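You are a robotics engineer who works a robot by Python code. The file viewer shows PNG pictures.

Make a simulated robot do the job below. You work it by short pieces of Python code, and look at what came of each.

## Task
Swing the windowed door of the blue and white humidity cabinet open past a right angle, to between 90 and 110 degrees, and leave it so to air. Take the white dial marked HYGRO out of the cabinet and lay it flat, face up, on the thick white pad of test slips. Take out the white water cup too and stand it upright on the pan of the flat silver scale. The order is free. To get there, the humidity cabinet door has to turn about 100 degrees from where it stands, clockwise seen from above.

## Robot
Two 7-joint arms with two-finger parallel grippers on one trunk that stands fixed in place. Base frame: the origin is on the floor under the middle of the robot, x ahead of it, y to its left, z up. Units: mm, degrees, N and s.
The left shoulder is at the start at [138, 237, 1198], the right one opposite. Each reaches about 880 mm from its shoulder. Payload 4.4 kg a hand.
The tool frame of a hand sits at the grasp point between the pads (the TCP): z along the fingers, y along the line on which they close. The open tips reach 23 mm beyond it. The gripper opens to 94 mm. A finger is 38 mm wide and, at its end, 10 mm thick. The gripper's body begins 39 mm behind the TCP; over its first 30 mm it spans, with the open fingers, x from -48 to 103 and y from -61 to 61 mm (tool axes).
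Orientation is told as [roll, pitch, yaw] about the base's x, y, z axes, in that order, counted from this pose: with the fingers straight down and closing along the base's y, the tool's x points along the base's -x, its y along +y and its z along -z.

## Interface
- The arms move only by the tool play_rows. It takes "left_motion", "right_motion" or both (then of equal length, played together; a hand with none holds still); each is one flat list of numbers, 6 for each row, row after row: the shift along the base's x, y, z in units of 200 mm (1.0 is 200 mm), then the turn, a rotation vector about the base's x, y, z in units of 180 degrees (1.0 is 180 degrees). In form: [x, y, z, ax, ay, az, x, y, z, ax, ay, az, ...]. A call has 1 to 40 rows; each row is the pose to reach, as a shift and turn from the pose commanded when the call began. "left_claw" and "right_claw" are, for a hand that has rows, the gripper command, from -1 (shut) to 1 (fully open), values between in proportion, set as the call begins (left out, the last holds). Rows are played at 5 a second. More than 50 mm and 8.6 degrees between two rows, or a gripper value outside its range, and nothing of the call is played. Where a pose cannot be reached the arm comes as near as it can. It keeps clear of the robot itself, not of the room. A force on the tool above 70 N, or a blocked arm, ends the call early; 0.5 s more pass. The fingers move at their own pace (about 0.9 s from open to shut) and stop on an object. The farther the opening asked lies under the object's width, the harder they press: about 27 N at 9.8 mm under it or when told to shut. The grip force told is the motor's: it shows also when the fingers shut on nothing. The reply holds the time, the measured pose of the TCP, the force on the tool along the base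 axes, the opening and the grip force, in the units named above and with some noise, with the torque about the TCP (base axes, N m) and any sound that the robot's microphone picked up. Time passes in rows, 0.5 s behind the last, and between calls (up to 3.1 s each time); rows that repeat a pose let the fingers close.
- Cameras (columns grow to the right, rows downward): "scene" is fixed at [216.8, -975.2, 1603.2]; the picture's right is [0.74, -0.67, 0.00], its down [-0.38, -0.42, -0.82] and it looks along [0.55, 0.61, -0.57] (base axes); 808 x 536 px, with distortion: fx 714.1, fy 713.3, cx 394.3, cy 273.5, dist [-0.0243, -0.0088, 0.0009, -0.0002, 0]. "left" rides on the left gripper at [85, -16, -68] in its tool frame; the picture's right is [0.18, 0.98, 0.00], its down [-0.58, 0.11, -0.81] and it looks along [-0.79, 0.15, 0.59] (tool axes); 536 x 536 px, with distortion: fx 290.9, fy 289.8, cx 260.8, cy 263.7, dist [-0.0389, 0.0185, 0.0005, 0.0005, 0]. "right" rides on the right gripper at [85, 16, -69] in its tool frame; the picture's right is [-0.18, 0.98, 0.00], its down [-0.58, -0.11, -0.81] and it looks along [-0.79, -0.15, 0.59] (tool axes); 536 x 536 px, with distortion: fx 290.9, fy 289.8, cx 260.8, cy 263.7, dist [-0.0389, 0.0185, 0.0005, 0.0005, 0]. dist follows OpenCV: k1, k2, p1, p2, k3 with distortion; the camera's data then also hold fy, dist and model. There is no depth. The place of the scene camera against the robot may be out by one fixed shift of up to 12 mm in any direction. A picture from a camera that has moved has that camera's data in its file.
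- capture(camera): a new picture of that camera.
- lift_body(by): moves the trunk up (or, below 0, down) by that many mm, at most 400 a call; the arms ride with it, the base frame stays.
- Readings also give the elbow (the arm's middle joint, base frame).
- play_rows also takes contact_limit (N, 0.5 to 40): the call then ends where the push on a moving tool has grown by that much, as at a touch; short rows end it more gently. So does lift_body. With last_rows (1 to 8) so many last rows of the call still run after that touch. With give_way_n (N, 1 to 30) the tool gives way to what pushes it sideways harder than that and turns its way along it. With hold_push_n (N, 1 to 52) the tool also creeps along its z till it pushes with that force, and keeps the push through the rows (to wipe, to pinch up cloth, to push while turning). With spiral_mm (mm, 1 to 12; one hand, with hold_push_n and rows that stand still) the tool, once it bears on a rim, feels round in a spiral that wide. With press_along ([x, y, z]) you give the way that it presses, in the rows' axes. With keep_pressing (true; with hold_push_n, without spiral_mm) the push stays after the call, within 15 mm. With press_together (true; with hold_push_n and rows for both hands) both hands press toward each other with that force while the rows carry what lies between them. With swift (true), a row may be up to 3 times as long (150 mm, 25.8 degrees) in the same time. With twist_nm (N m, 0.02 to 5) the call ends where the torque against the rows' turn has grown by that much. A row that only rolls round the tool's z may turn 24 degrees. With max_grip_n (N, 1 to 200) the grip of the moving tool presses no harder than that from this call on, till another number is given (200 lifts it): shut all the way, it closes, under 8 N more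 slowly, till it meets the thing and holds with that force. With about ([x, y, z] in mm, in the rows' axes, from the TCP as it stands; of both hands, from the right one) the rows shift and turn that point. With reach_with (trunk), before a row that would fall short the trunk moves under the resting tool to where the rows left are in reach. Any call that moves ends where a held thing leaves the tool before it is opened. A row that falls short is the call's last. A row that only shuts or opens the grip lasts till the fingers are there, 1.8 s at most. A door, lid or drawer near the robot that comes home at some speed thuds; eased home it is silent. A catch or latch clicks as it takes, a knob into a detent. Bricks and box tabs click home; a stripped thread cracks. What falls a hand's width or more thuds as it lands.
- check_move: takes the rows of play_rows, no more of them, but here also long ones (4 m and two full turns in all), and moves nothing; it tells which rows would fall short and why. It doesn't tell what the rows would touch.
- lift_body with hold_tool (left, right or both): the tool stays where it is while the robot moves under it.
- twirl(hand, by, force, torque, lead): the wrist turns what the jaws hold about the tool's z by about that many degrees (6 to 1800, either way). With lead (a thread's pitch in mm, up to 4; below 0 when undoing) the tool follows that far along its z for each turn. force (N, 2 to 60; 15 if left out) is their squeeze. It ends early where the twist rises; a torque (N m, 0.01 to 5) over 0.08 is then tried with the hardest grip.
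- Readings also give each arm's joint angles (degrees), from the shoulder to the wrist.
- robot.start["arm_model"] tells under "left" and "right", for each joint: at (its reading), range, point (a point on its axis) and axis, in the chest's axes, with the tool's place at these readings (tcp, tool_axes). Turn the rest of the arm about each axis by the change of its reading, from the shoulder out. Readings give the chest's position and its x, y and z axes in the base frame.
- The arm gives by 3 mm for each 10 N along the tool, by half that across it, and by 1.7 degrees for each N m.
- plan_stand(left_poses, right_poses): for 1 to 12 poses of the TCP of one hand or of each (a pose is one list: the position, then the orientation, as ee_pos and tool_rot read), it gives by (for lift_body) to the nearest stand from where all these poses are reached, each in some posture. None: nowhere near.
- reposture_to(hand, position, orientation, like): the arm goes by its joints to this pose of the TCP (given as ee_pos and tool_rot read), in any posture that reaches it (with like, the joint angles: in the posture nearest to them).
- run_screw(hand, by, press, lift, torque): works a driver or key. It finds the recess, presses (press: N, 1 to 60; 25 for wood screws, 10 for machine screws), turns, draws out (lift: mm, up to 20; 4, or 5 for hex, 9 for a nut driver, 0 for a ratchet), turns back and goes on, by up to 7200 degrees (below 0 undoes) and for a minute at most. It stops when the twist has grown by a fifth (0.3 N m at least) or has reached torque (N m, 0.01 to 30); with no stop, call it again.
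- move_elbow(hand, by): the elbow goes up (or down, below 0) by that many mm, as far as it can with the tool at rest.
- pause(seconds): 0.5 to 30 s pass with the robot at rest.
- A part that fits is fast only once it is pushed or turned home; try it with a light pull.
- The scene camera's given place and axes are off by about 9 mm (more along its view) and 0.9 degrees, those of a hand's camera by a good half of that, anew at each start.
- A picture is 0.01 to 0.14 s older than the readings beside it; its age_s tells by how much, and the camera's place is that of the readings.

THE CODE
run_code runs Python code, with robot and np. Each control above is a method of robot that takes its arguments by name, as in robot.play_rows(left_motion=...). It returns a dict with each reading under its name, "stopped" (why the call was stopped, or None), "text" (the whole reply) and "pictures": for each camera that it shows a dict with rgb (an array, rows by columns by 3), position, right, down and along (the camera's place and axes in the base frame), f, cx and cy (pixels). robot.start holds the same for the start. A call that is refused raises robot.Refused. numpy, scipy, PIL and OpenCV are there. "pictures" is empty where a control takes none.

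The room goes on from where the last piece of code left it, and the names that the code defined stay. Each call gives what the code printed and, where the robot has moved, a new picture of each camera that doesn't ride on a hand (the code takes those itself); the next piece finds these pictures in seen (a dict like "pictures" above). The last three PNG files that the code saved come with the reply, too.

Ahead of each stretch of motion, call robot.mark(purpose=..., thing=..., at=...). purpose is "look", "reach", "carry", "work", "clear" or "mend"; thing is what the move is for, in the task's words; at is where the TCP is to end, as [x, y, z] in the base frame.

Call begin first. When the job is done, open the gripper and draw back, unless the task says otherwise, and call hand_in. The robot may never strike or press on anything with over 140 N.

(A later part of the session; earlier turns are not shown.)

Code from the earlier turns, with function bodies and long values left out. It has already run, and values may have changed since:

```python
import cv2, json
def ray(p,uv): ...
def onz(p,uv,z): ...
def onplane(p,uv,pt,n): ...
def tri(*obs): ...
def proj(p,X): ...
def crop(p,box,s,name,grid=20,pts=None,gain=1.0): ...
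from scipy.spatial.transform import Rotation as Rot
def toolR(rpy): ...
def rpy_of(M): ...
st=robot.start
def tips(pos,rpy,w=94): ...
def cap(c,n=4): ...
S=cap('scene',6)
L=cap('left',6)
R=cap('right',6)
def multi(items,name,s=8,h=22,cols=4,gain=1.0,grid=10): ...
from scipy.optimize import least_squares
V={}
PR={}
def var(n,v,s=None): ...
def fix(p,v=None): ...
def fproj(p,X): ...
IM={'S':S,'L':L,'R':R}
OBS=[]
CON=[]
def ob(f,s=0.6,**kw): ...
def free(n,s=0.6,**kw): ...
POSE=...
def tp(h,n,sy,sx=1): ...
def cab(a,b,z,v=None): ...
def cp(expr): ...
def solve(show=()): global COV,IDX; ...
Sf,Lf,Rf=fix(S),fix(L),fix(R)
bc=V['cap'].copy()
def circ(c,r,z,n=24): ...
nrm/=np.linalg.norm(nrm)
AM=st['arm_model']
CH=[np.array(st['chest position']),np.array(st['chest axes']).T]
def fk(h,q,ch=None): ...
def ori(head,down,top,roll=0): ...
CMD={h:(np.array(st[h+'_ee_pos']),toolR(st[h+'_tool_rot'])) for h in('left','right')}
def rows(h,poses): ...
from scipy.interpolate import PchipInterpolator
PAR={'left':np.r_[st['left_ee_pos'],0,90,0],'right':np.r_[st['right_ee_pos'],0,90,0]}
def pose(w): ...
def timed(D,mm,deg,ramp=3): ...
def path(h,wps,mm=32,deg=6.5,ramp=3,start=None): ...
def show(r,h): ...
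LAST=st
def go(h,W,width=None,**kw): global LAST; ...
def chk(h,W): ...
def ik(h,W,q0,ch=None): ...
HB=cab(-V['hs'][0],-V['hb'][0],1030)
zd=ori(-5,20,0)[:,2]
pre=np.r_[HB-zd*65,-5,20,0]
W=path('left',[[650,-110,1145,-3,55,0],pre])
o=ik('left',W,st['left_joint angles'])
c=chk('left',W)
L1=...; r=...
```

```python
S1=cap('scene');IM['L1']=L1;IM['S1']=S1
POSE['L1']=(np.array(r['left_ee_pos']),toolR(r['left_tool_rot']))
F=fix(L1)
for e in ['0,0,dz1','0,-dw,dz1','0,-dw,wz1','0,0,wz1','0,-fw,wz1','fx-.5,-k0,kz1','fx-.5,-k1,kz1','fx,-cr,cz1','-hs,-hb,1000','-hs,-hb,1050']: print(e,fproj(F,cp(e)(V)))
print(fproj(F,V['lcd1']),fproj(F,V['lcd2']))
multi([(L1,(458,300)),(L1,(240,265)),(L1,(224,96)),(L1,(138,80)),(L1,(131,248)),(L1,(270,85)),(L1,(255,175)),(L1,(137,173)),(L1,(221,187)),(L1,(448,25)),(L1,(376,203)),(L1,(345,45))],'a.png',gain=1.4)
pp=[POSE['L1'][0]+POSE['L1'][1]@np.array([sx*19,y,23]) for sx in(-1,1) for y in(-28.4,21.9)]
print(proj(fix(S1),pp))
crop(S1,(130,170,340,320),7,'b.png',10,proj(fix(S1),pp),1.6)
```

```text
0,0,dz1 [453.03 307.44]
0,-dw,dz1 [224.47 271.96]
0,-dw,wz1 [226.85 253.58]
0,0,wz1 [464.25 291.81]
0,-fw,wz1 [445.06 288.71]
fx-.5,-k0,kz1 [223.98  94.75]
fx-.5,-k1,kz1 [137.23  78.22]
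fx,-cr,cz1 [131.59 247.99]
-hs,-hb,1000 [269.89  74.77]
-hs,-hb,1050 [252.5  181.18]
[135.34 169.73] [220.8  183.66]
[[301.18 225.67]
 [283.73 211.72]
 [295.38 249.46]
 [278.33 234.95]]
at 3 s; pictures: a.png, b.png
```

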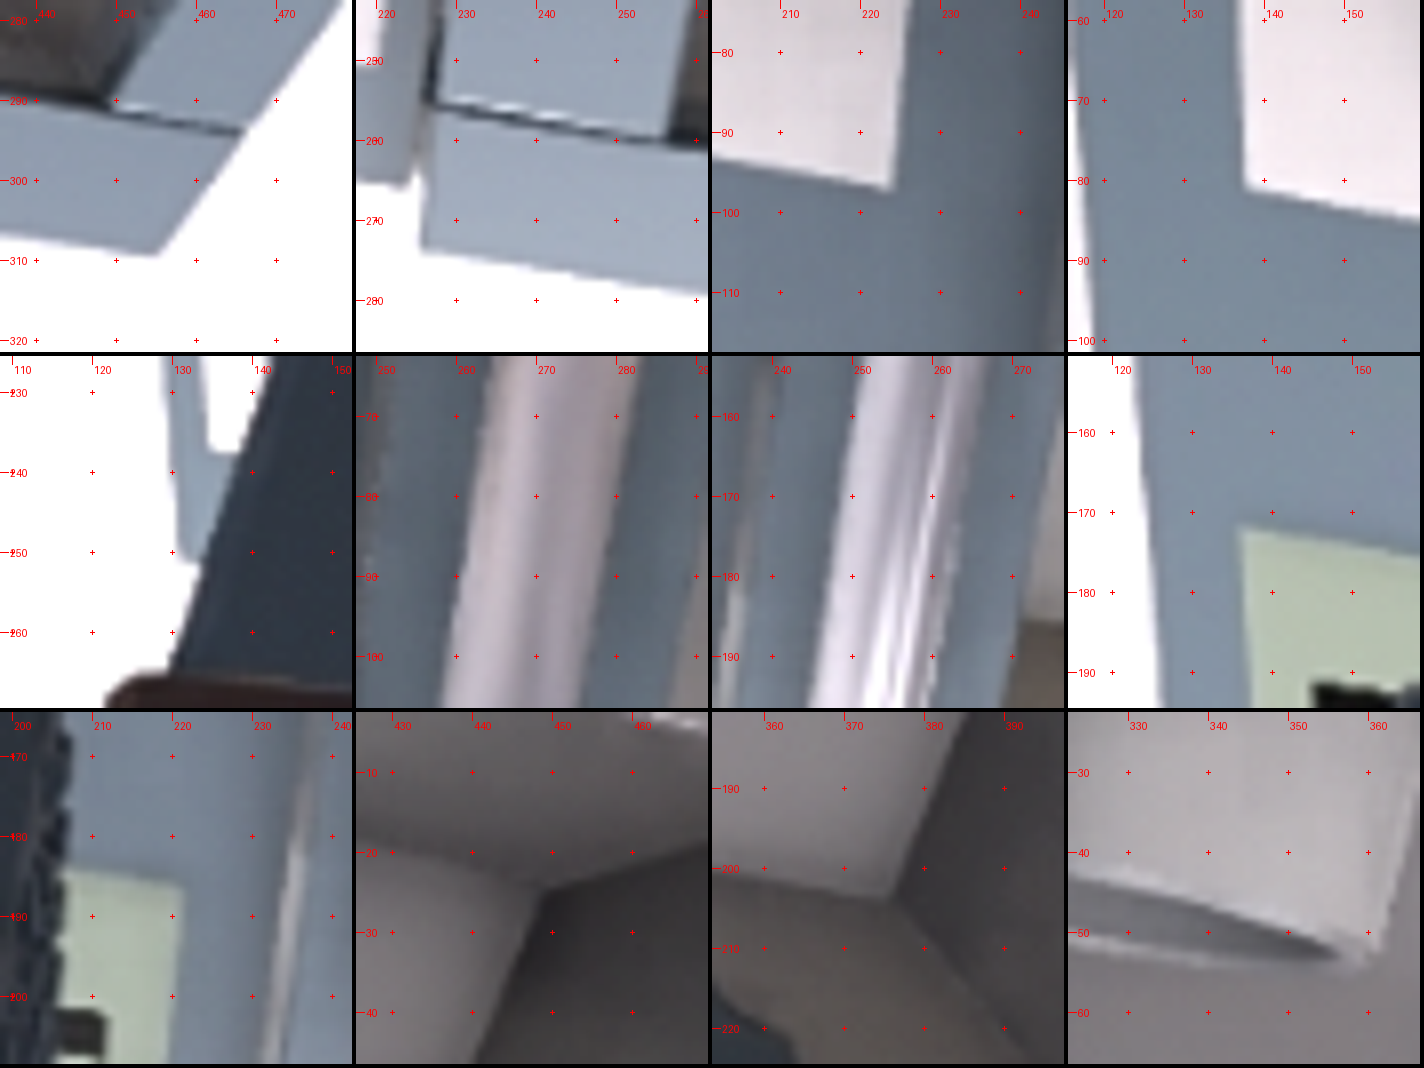

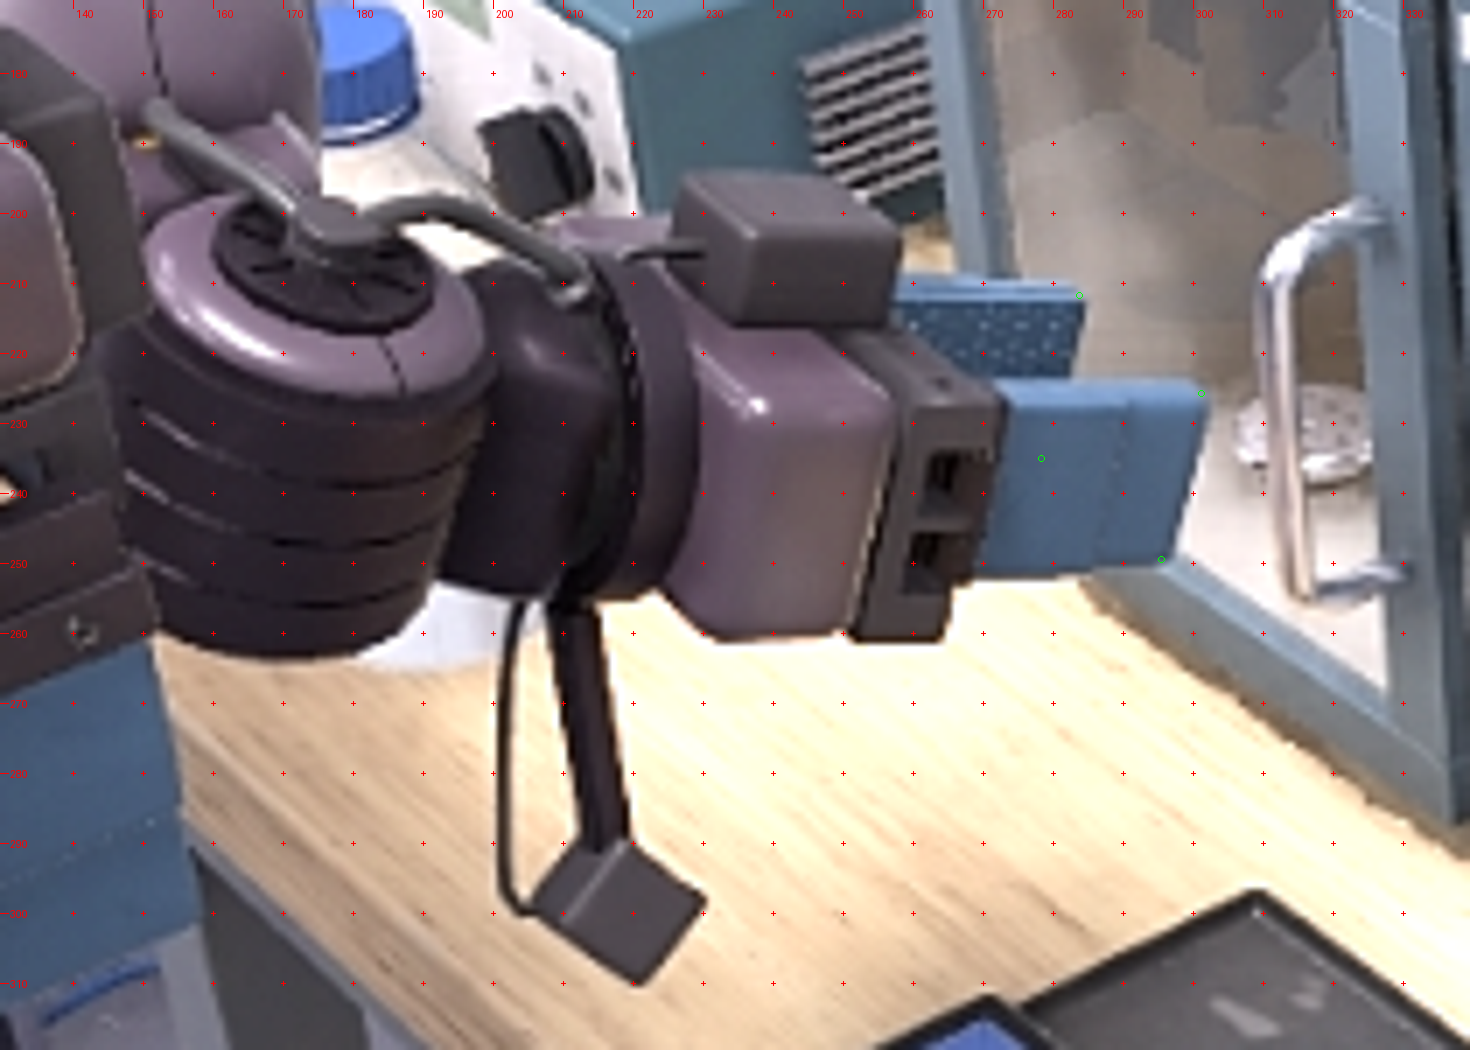

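```python
OBS[:]=[o for o in OBS if tuple(o[2]) not in[(32,135),(321,169.2)]]
var('fw2',20,100)
ob(cp('0,fw2-dw,wz0'),L=(32,135));ob(cp('0,fw2-dw,wz1'),S=(321,169.2),L1=(256.3,260))
ob(cp('0,0,dz1'),.9,L1=(455.5,309.7));ob(cp('0,-dw,dz1'),.9,L1=(225.3,273.8));ob(cp('0,-dw,wz1'),.9,L1=(227.5,255.7));ob(cp('0,0,wz1'),.9,L1=(466.3,294));ob(cp('0,-fw,wz1'),.9,L1=(448.5,291.2))
ob(cp('fx-.5,-k0,kz1'),.9,L1=(224,97.3));ob(cp('fx-.5,-k1,kz1'),.9,L1=(137.5,81));ob(cp('fx,-cr,cz1'),.9,L1=(130.8,251))
for i,uv in [(4,(270.7,80)),(5,(254.4,180))]:
    var('hq%d'%i,1020,100);ob(cp('-hs,-hb,hq%d'%i),.9,L1=uv)
free('lcd1',.9,L1=(135.7,171.7));free('lcd2',.9,L1=(221.7,186))
var('id',205,100);var('il',8,100);var('iz0',915,100);var('iz1',1126,100)
ob(cp('id,-il,iz0'),1,L1=(449,24.5));ob(cp('id,-il,iz1'),1,L1=(375.7,204))
for i,uv in [(6,(283,233.5)),(7,(305,223.7))]:
    var('hq%d'%i,50,100);ob(cp('hq%d,-il,iz0'%i),1,S=uv)
solve(['tleft','rleft','co','cyaw','dw','fw','fw2','fx','dz0','dz1','cz0','hb','hs','hz0','hz1','cap','dial','id','il','iz0','iz1','p1','tip'])
HB=cab(-V['hs'][0],-V['hb'][0],1029);print(HB)
g=np.r_[HB-zd*7.5,-5,20,0]
robot.mark(purpose='reach',thing='handle of the humidity cabinet door',at=[float(x) for x in g[:3]])
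r=go('left',path('left',[g],mm=18,ramp=2))
r=go('left',[g],0,max_grip_n=15)
L2=cap('left');crop(L2,(0,0,536,536),2,'a.png',40)
S2=cap('scene');crop(S2,(230,110,380,310),6,'b.png',10,gain=1.3)
```

```text
rms 0.395925852888078 []
tleft [3.04 3.27 3.16] +- [0.28 0.6  0.47]
rleft [-0.19 -0.2  -0.05] +- [0.14 0.12 0.07]
co [777.83 -15.96] +- [0.43 0.53]
cyaw [0.1] +- [0.15]
dw [192.02] +- [0.49]
fw [15.21] +- [0.48]
fw2 [21.51] +- [0.47]
fx [11.5] +- [0.57]
dz0 [913.23] +- [1.]
dz1 [1134.53] +- [0.73]
cz0 [907.53] +- [1.31]
hb [181.65] +- [0.55]
hs [29.9] +- [0.92]
hz0 [978.57] +- [1.98]
hz1 [1070.43] +- [1.8]
cap [ 658.47   49.22 1059.56] +- [0.82 0.47 1.33]
dial [840.12 -72.04 932.33] +- [2.16 1.52 2.44]
id [199.05] +- [16.63]
il [11.26] +- [7.12]
iz0 [924.9] +- [3.95]
iz1 [1122.3] +- [5.33]
p1 [ 614.08 -434.84  909.73] +- [1.13 0.89 1.13]
tip [18.64 48.46 22.9 ] +- [0.21 0.29 0.6 ]
[ 748.25 -197.66 1029.  ]
t: 4.8
left_ee_pos: [741.8, -196.8, 1032.2]
left_tool_rot: [0.2, -69.8, -5.1]
left_force: [-0.2, -1.0, -0.5]
left_ft_torque: [-0.02, 0.02, 0.02]
left_grip_width: 40.1
left_finger_force: 0.0
left_joint angles: [105.1, 10.9, -90.2, 70.2, 20.9, -70.9, 100.7]
left_elbow: [502.6, 140.8, 1181.6]
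right_ee_pos: [409.3, -337.9, 1191.8]
right_tool_rot: [0.0, 0.1, -0.1]
right_force: [-0.2, -0.5, -0.6]
right_ft_torque: [0.0, -0.01, -0.01]
right_grip_width: 94.2
right_finger_force: 0.2
right_joint angles: [39.3, 106.2, 1.8, 133.3, -60.2, 97.2, -126.4]
right_elbow: [186.9, -593.6, 1295.0]
left joints allow a turn about the tool's z of: [70.0, -110.0]
trunk travel left (down, up): [-192.0, 197.0]
chest position: [92.2, -0.4, 1183.1]
chest axes: [[0.9706, 0.0, -0.2405], [0.0, 1.0, 0.0], [0.2405, 0.0, 0.9706]]
aim [ 741.23 -197.05 1031.57   -5.     20.      0.  ] [  0. -70.  -5.]
t: 7.2
left_ee_pos: [741.9, -196.9, 1032.6]
left_tool_rot: [-0.1, -69.9, -4.7]
left_force: [-0.6, -0.3, 0.3]
left_mean force: [0.14, -0.15, 0.08]
left_ft_torque: [-0.01, 0.0, -0.01]
left_grip_width: 7.8
left_finger_force: 16.0
left_joint angles: [105.1, 10.9, -90.1, 70.2, 20.8, -70.9, 100.8]
left_elbow: [502.6, 140.8, 1181.6]
right_ee_pos: [409.2, -337.9, 1191.9]
right_tool_rot: [0.0, 0.0, -0.1]
right_force: [0.9, -0.4, 0.5]
right_mean force: [0.11, -0.1, -0.08]
right_ft_torque: [0.03, -0.04, 0.0]
right_grip_width: 94.2
right_finger_force: 0.0
right_joint angles: [39.3, 106.2, 1.8, 133.3, -60.2, 97.2, -126.4]
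right_elbow: [186.9, -593.6, 1295.0]
left joints allow a turn about the tool's z of: [70.0, -110.0]
trunk travel left (down, up): [-192.0, 197.0]
chest position: [92.1, -0.4, 1183.2]
chest axes: [[0.9707, 0.0, -0.2403], [0.0, 1.0, 0.0], [0.2403, 0.0, 0.9707]]
aim [ 741.23 -197.05 1031.57   -5.     20.      0.  ] [  0. -70.  -5.]
at 7 s; pictures: scene, a.png, b.png
```

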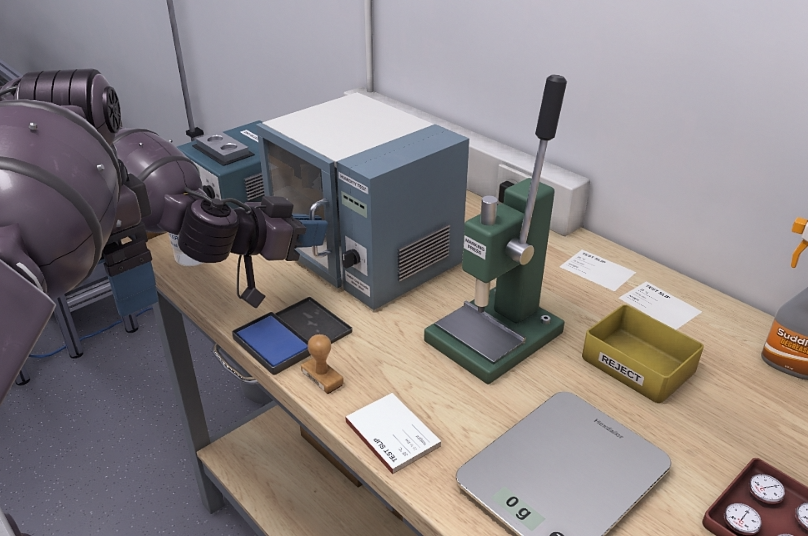

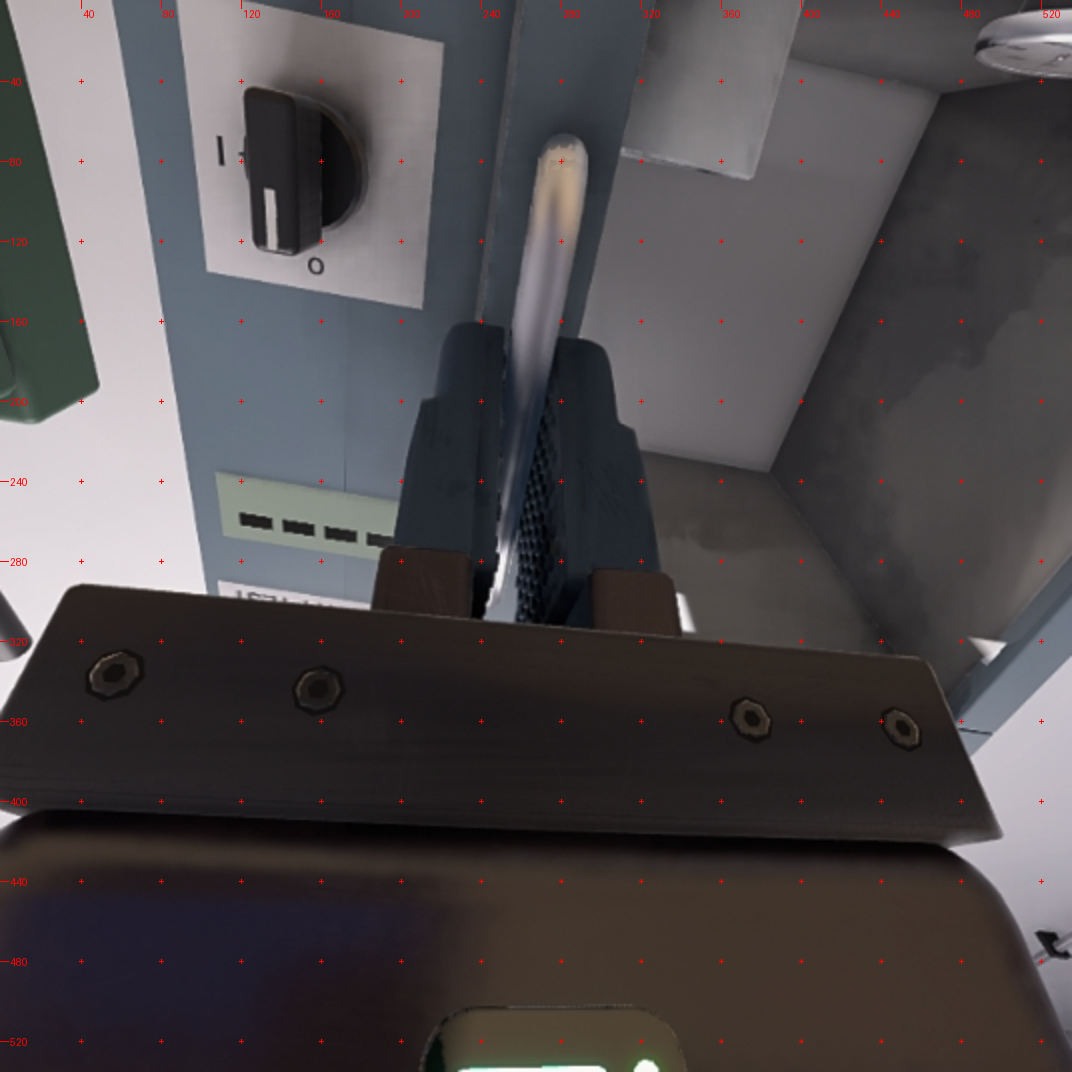

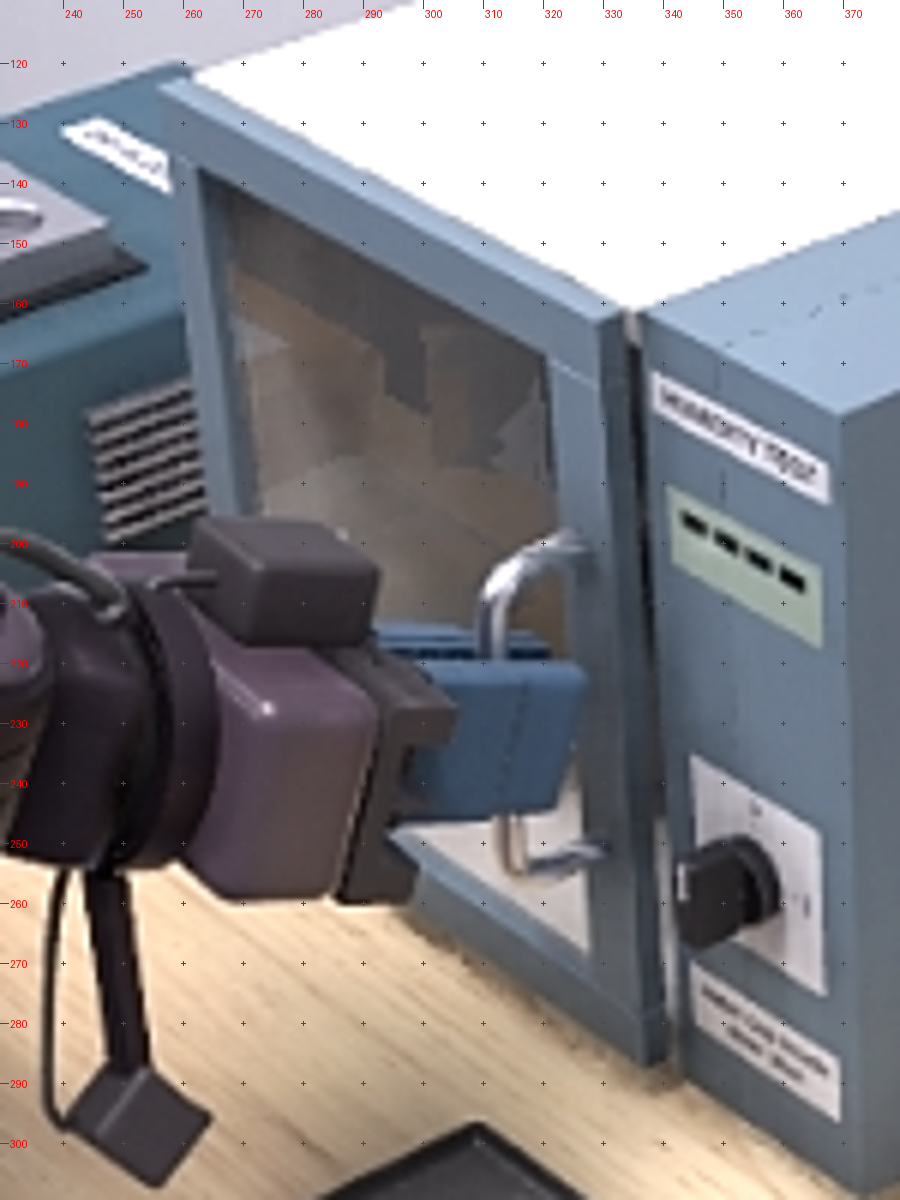

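```python
HG=np.array([783.,-17.,0])
def dr(X,th,H=None):
    H=HG if H is None else H
    return H+Rot.from_euler('z',-th,degrees=True).apply(np.array(X)-H)
def doorw(th,H=None):
    hd=-5-7*th/96
    return np.r_[dr(HB,th,H)-ori(hd,20,0)[:,2]*7.5,hd,20,0]
W=np.array([doorw(t) for t in np.linspace(0,30,13)[1:]])
robot.mark(purpose='work',thing='windowed door of the humidity cabinet',at=[float(x) for x in doorw(96)[:3]])
r=go('left',W,contact_limit=25)
L3=cap('left');crop(L3,(0,0,536,536),2,'a.png',40)
S3=cap('scene');crop(S3,(200,110,380,310),6,'b.png',10,proj(fix(S3),[dr(cp(e)(V),30) for e in['0,0,dz1','0,-dw,dz1','0,-dw,dz0','0,0,dz0']]),gain=1.3)
```

```text
t: 11.5
left_ee_pos: [653.5, -156.9, 1032.4]
left_tool_rot: [0.8, -69.9, -8.5]
left_force: [-4.0, -5.9, 0.5]
left_ft_torque: [0.21, -0.19, -0.09]
left_grip_width: 7.8
left_finger_force: 16.6
left_joint angles: [104.3, 19.5, -91.0, 94.8, 17.9, -83.5, 106.2]
left_elbow: [512.4, 189.9, 1194.2]
right_ee_pos: [408.8, -338.4, 1191.9]
right_tool_rot: [0.0, 0.0, 0.0]
right_force: [-0.8, -1.0, 0.4]
right_ft_torque: [-0.03, 0.0, 0.02]
right_grip_width: 94.2
right_finger_force: 0.1
right_joint angles: [39.6, 106.4, 1.3, 133.3, -60.2, 97.0, -126.5]
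right_elbow: [183.5, -595.6, 1295.8]
left joints allow a turn about the tool's z of: [90.0, -120.0]
trunk travel left (down, up): [-192.0, 197.0]
chest position: [92.6, -0.6, 1183.5]
chest axes: [[0.9709, 0.0001, -0.2394], [0.0, 1.0, 0.0005], [0.2394, -0.0005, 0.9709]]
aim [ 655.58 -155.2  1031.57   -7.19   20.      0.  ] [  0.   -70.    -7.19]
at 12 s; pictures: scene, a.png, b.png
```

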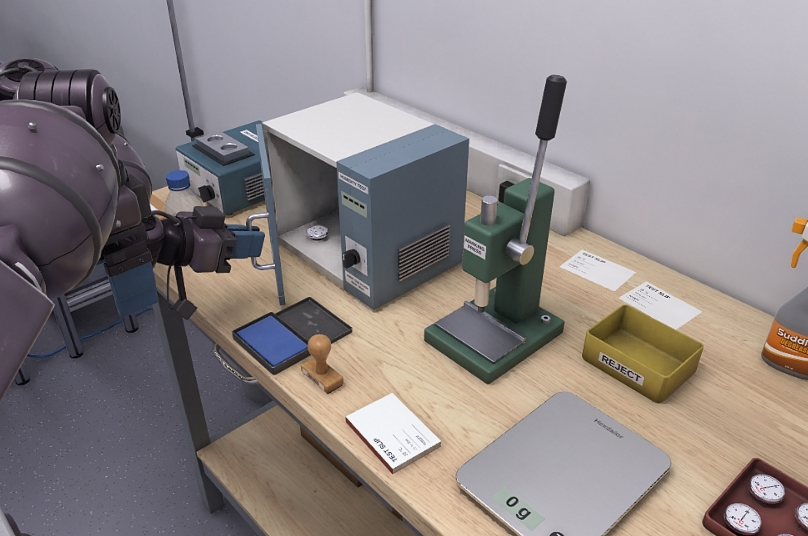

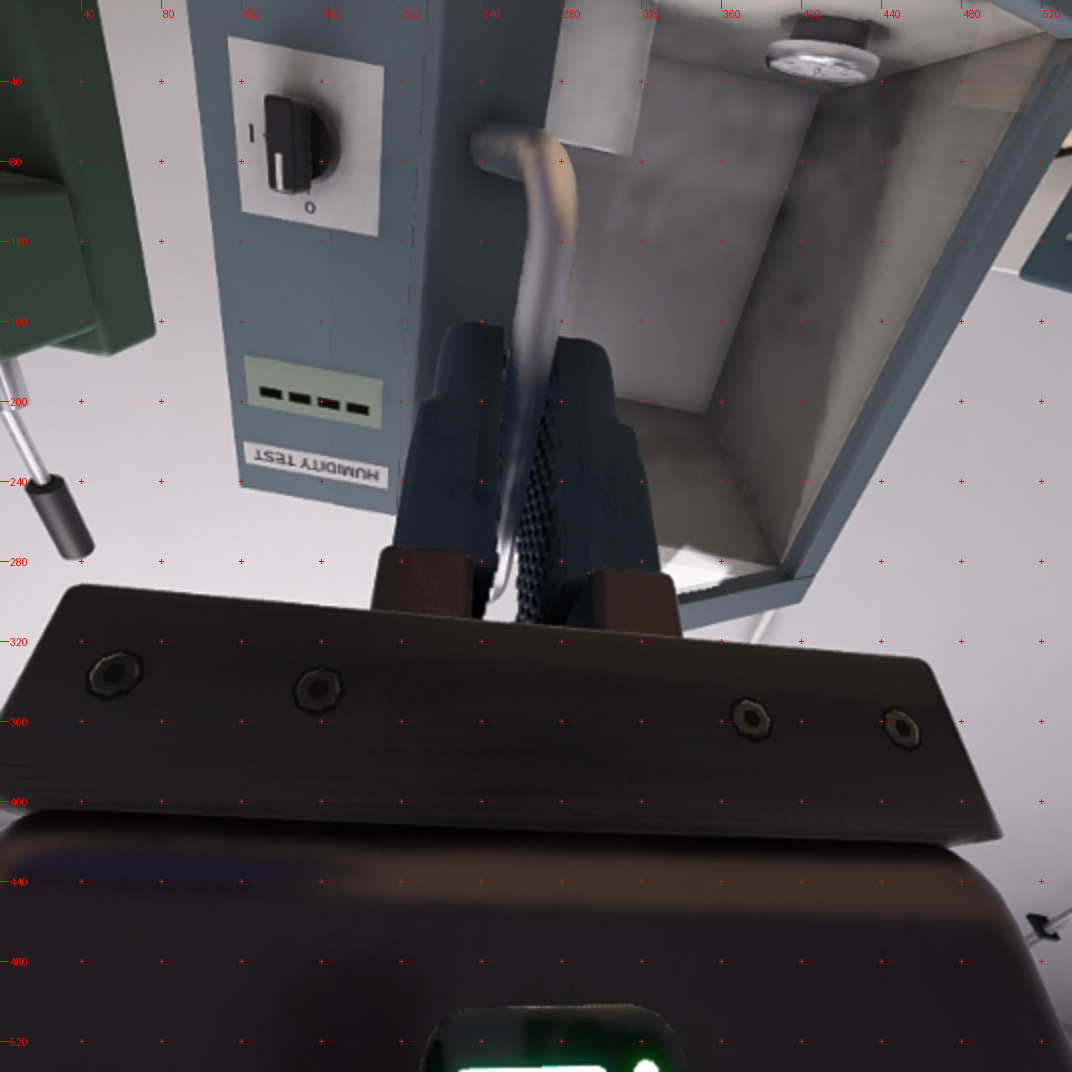

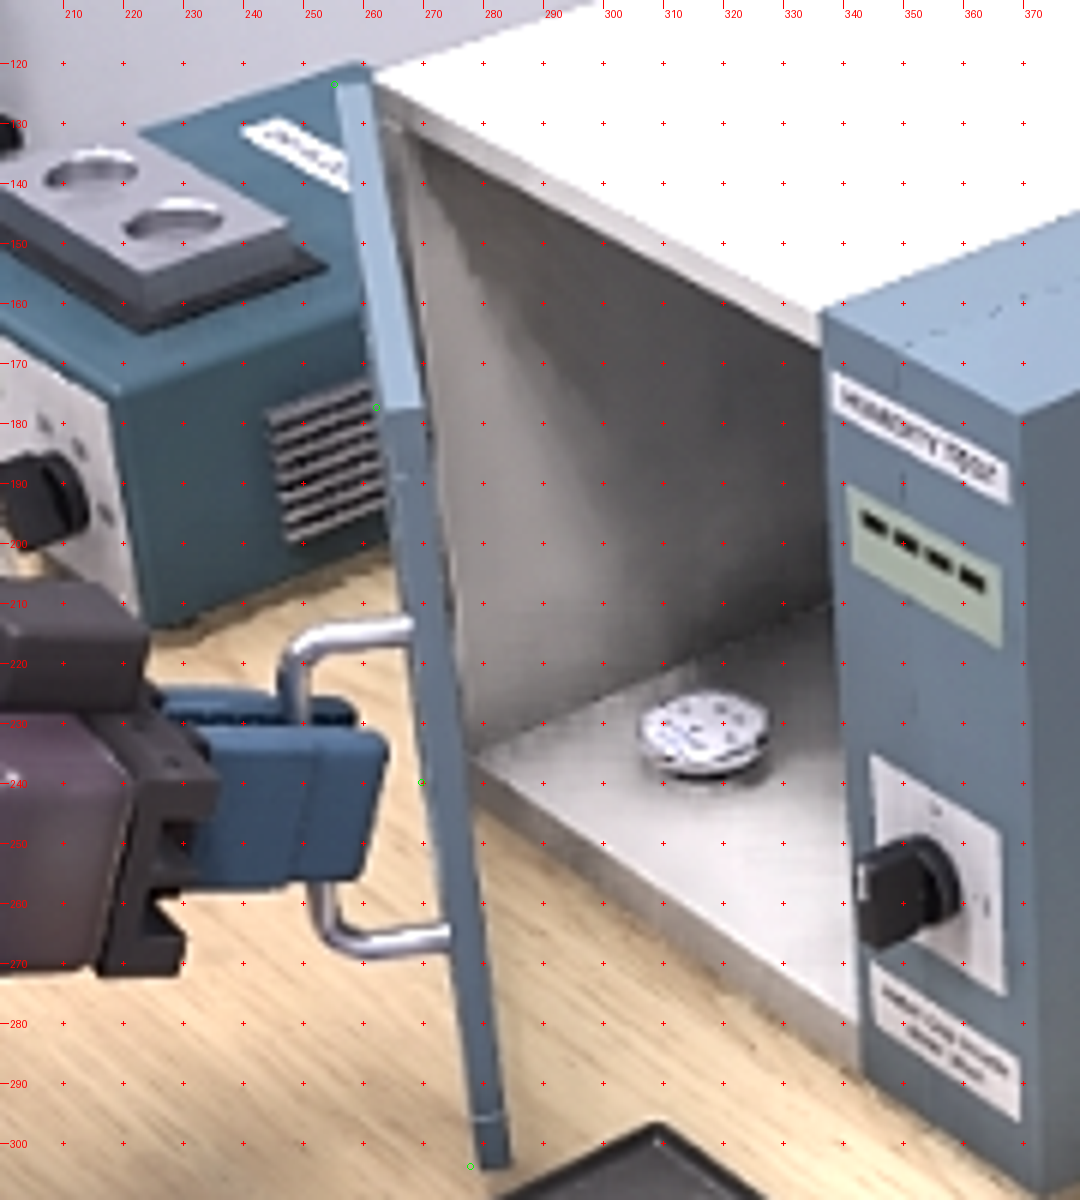

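```python
IM['S3']=S3;IM['L3']=L3;IM['L2']=L2
var('hg',[2,0],5);var('th3',30,20);var('dt',9,3)
def dp(expr,th):
    f=cp(expr)
    def g(v):
        H=cab(*v['hg'],0,v);d=f(v)-H;t=-np.radians(v[th][0]);c,s=np.cos(t),np.sin(t)
        return H+np.array([c*d[0]-s*d[1],s*d[0]+c*d[1],d[2]])
    return g
ob(dp('0,0,dz1','th3'),S3=(255.6,123.5),L3=(400.5,300));ob(dp('dt,0,dz1','th3'),S3=(260.8,123.2));ob(dp('0,-dw,dz1','th3'),S3=(263.7,177.7));ob(dp('dt,-dw,dz1','th3'),S3=(269.8,177.3))
ob(dp('0,-dw,dz0','th3'),S3=(279.3,304.5));ob(dp('dt,-dw,dz0','th3'),S3=(284.5,304.2));ob(dp('0,0,wz1','th3'),.9,L3=(407,286.7))
for i,k,uv in [(8,'S3',(248.3,224)),(9,'S3',(253,259)),(10,'L3',(270.5,140))]:
    var('hq%d'%i,1020,100);ob(dp('-hs,-hb,hq%d'%i,'th3'),.8,**{k:uv})
ob(cp('fx-.5,-k0,kz1'),.9,L3=(188.3,117.5),L2=(210.7,154));ob(cp('fx-.5,-k1,kz1'),.9,L3=(120.3,105),L2=(102.7,135));ob(cp('fx,-cr,cz1'),.9,L3=(120,243))
ob(cp('fx-.5,-k0,kz0'),.9,L3=(191.7,33),L2=(221.7,21.2));ob(cp('fx-.5,-k1,kz0'),.9,L3=(113.3,17.5))
ob(cp('id,-il,iz0'),1,L2=(469.5,46.5),L3=(409,45));ob(cp('id,-il,iz1'),1,L2=(384,235.5),L3=(352.5,206.5))
ob(cp('fx,-il,iz0'),1,S3=(277.5,235.7))
solve(['tleft','rleft','co','cyaw','dw','hb','hs','hg','th3','dt','cap','id','il','iz0','iz1'])
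Hf=cab(*V['hg'],0);print(Hf)
b3=np.array(r['left_ee_pos'])+toolR(r['left_tool_rot'])[:,2]*7.5; b0=np.array([741.9,-196.9,1032.6])+toolR([-0.1,-69.9,-4.7])[:,2]*7.5
print(np.linalg.norm((b3-Hf)[:2]),np.linalg.norm((b0-Hf)[:2]))
def brad(z): return np.interp(z,[900,1000,1015,1029,1060,1061],[32.5,32.5,27,18.5,18,-50])
def clear(w,width):
    p,M=pose(w);pts=[]
    for sy in(-1,1):
        for y in np.linspace(width/2+1,width/2+11,4):
            for x in np.linspace(-19,19,9):
                for z in(23,10,0,-20): pts.append([x,sy*y,z])
    for y in np.linspace(-61,61,13):
        for x in np.linspace(-48,103,16): pts.append([x,y,-39])
    Q=np.array(pts)@M.T+p
    return (np.linalg.norm(Q[:,:2]-V['cap'][:2],axis=1)-brad(Q[:,2])).min()
for th in(80,90,95,97,100,104):
    b=dr(V['cap'],-th,Hf);print(th,doorw(th,Hf),'door gap',V['co'][0]-b[0]-32.5,'hand gap',clear(doorw(th,Hf),8),clear(doorw(th,Hf),22))
```

```text
rms 0.46217421296003064 []
tleft [2.96 4.08 3.04] +- [0.24 0.56 0.43]
rleft [-0.01 -0.18 -0.01] +- [0.11 0.1  0.06]
co [777.61 -15.93] +- [0.4  0.49]
cyaw [0.07] +- [0.14]
dw [192.19] +- [0.48]
hb [181.78] +- [0.52]
hs [29.65] +- [0.65]
hg [ 0.65 -0.99] +- [0.86 1.09]
th3 [29.47] +- [0.2]
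dt [8.23] +- [0.65]
cap [ 658.62   49.25 1059.22] +- [0.77 0.47 1.3 ]
id [201.27] +- [4.48]
il [10.56] +- [2.06]
iz0 [923.55] +- [1.25]
iz1 [1122.] +- [1.92]
[778.26 -16.92   0.  ]
183.65725381312458 182.9390598367327
80 [ 588.13  -17.43 1031.57  -10.83   20.      0.  ] door gap 52.791807176052316 hand gap 45.74652419109349 39.98815233818889
90 [ 590.61   14.5  1031.57  -11.56   20.      0.  ] door gap 33.02180067770098 hand gap 24.88754269059632 21.058444512161202
95 [ 593.93   30.19 1031.57  -11.93   20.      0.  ] door gap 22.342696097844737 hand gap 17.047795511377963 14.516827425527293
97 [ 595.63   36.37 1031.57  -12.07   20.      0.  ] door gap 17.948140592439586 hand gap 14.322607172006762 12.723014162183336
100 [ 598.59   45.52 1031.57  -12.29   20.      0.  ] door gap 11.241279009395612 hand gap 11.48620614836679 11.472137420090498
104 [ 603.27   57.46 1031.57  -12.58   20.      0.  ] door gap 2.1127649156197776 hand gap 9.41821614545982 10.521285095004135
at 12 s; pictures: none, as the robot has not moved
```

```python
HG=np.array([777.6,-16.5,0])
D=np.array([doorw(t) for t in np.linspace(29.6,80,100)])
W=timed(D,14,6,2);print(len(W),chk('left',W))
r=go('left',W)
L4=cap('left');crop(L4,(0,0,536,536),2,'a.png',40,proj(fix(L4),np.r_[circ(V['cap'],18,1059),circ(V['cap'],32,1000)]))
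S4=cap('scene');crop(S4,(110,110,380,310),5,'b.png',10,proj(fix(S4),[dr(cp(e)(V),80) for e in['0,0,dz1','0,-dw,dz1','0,-dw,dz0','0,0,dz0']]),gain=1.3)
```

```text
14 every row is in reach
t: 14.6
left_ee_pos: [587.0, -18.1, 1030.8]
left_tool_rot: [1.7, -70.0, -12.6]
left_force: [-2.6, -0.1, 2.0]
left_ft_torque: [0.42, -0.31, -0.1]
left_grip_width: 7.9
left_finger_force: 16.0
left_joint angles: [101.4, 40.0, -95.4, 124.6, 11.1, -88.9, 110.4]
left_elbow: [502.6, 330.2, 1211.0]
right_ee_pos: [408.8, -338.0, 1192.0]
right_tool_rot: [0.0, 0.0, -0.1]
right_force: [-0.2, -0.4, 0.3]
right_ft_torque: [-0.04, 0.01, -0.01]
right_grip_width: 94.2
right_finger_force: 0.0
right_joint angles: [40.0, 106.1, 1.0, 133.4, -60.4, 97.3, -126.4]
right_elbow: [188.0, -595.7, 1297.0]
left joints allow a turn about the tool's z of: [160.0, -140.0]
trunk travel left (down, up): [-192.0, 197.0]
chest position: [92.4, -0.2, 1183.9]
chest axes: [[0.9712, 0.0, -0.2383], [0.0, 1.0, 0.0001], [0.2383, -0.0001, 0.9712]]
aim [ 587.17  -17.73 1031.57  -10.83   20.      0.  ] [  0.   -70.   -10.83]
at 15 s; pictures: scene, a.png, b.png
```

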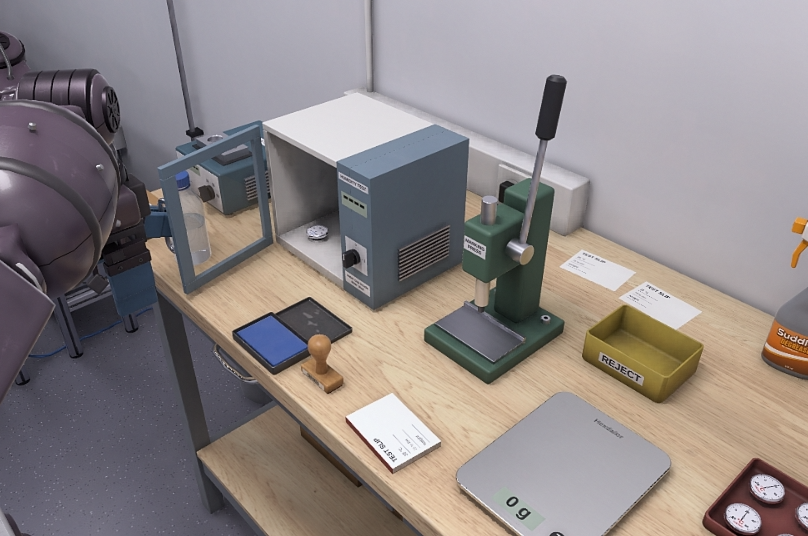

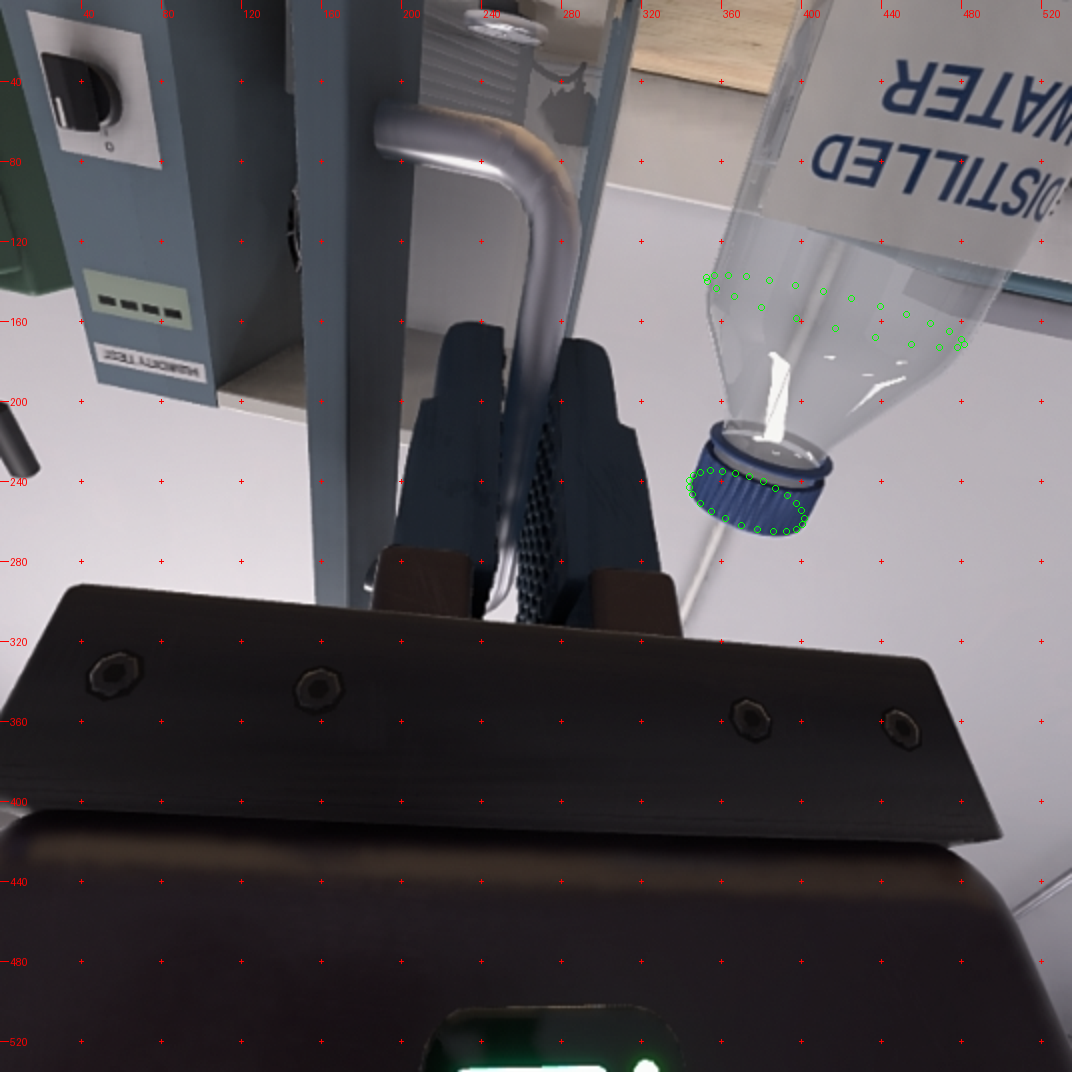

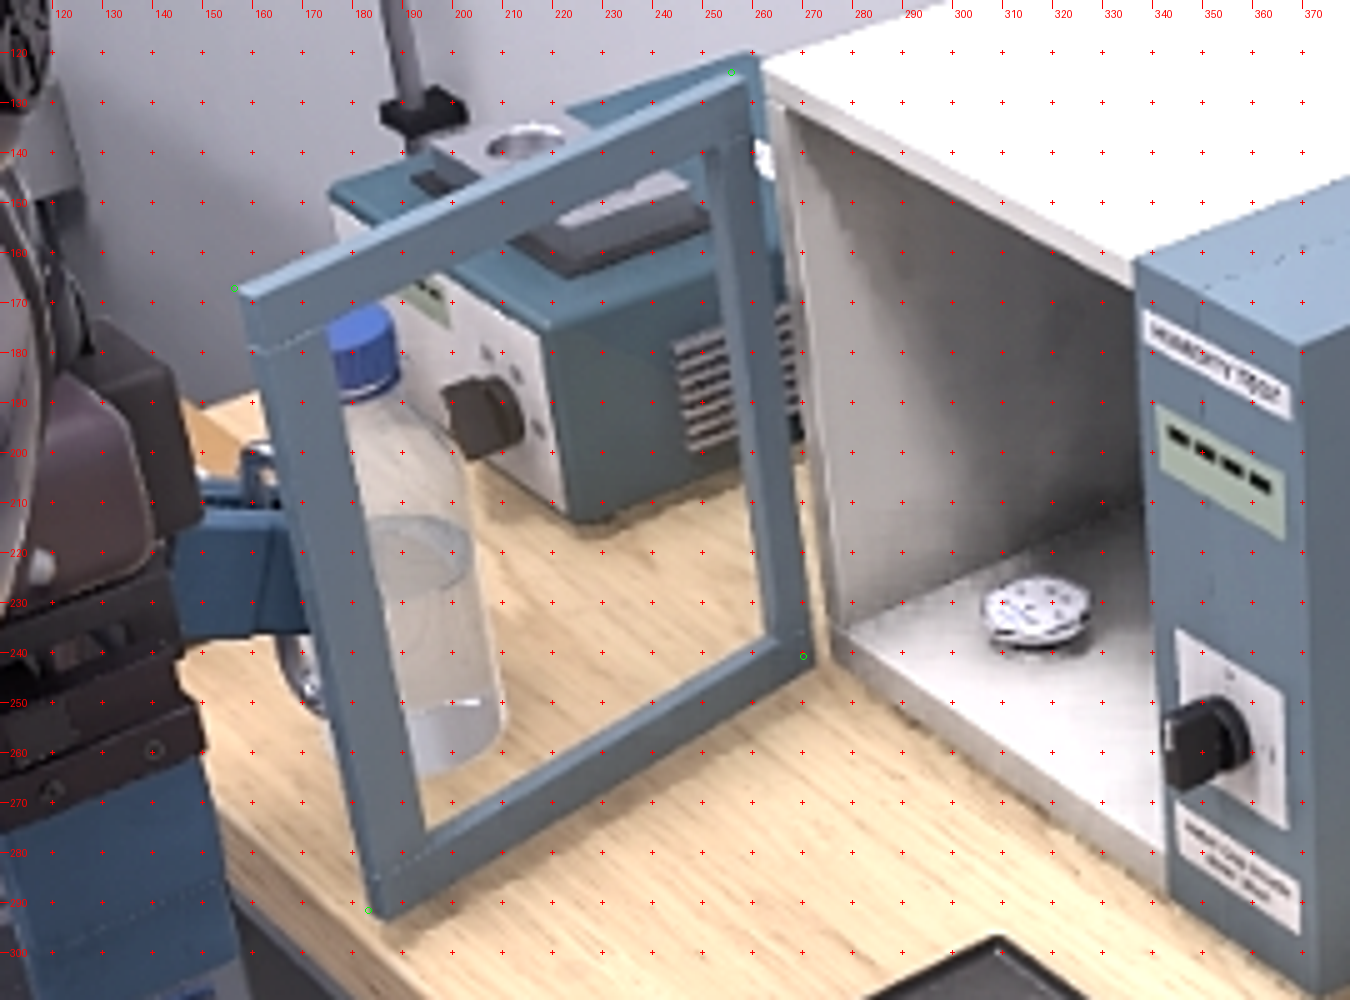

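```python
D=np.array([doorw(t) for t in np.linspace(80,98,50)])
W=timed(D,10,6,2);c=chk('left',W);print(len(W),c,clear(W[-1],8))
if c.startswith('every'): r=go('left',W,contact_limit=12)
L5=cap('left');crop(L5,(0,0,536,536),2,'a.png',40,proj(fix(L5),np.r_[circ(V['cap'],18,1059),circ(V['cap'],32,1005)]))
S5=cap('scene');crop(S5,(110,110,380,310),5,'b.png',10,proj(fix(S5),[dr(cp(e)(V),98) for e in['0,0,dz1','0,-dw,dz1','0,-dw,dz0','0,0,dz0']]),gain=1.3)
```

```text
8 every row is in reach 14.312595740722895
t: 17.5
left_ee_pos: [594.8, 40.3, 1032.7]
left_tool_rot: [2.2, -70.0, -14.4]
left_force: [1.4, -0.7, 0.7]
left_ft_torque: [0.27, -0.18, -0.06]
left_grip_width: 7.8
left_finger_force: 16.4
left_joint angles: [100.8, 50.0, -98.1, 129.3, 7.6, -82.5, 110.3]
left_elbow: [482.1, 392.3, 1226.4]
right_ee_pos: [409.4, -337.8, 1192.0]
right_tool_rot: [0.0, 0.0, -0.1]
right_force: [0.4, 0.9, 0.0]
right_ft_torque: [0.02, -0.01, 0.02]
right_grip_width: 94.2
right_finger_force: 0.0
right_joint angles: [39.7, 106.0, 1.4, 133.3, -60.3, 97.4, -126.3]
right_elbow: [184.5, -595.4, 1294.8]
left joints allow a turn about the tool's z of: [340.0, -160.0]
trunk travel left (down, up): [-192.0, 197.0]
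chest position: [91.6, -0.0, 1184.3]
chest axes: [[0.9709, 0.0, -0.2397], [0.0, 1.0, 0.0], [0.2397, 0.0, 0.9709]]
aim [ 595.4    39.26 1031.57  -12.15   20.      0.  ] [ -0.   -70.   -12.15]
at 18 s; pictures: scene, a.png, b.png
```

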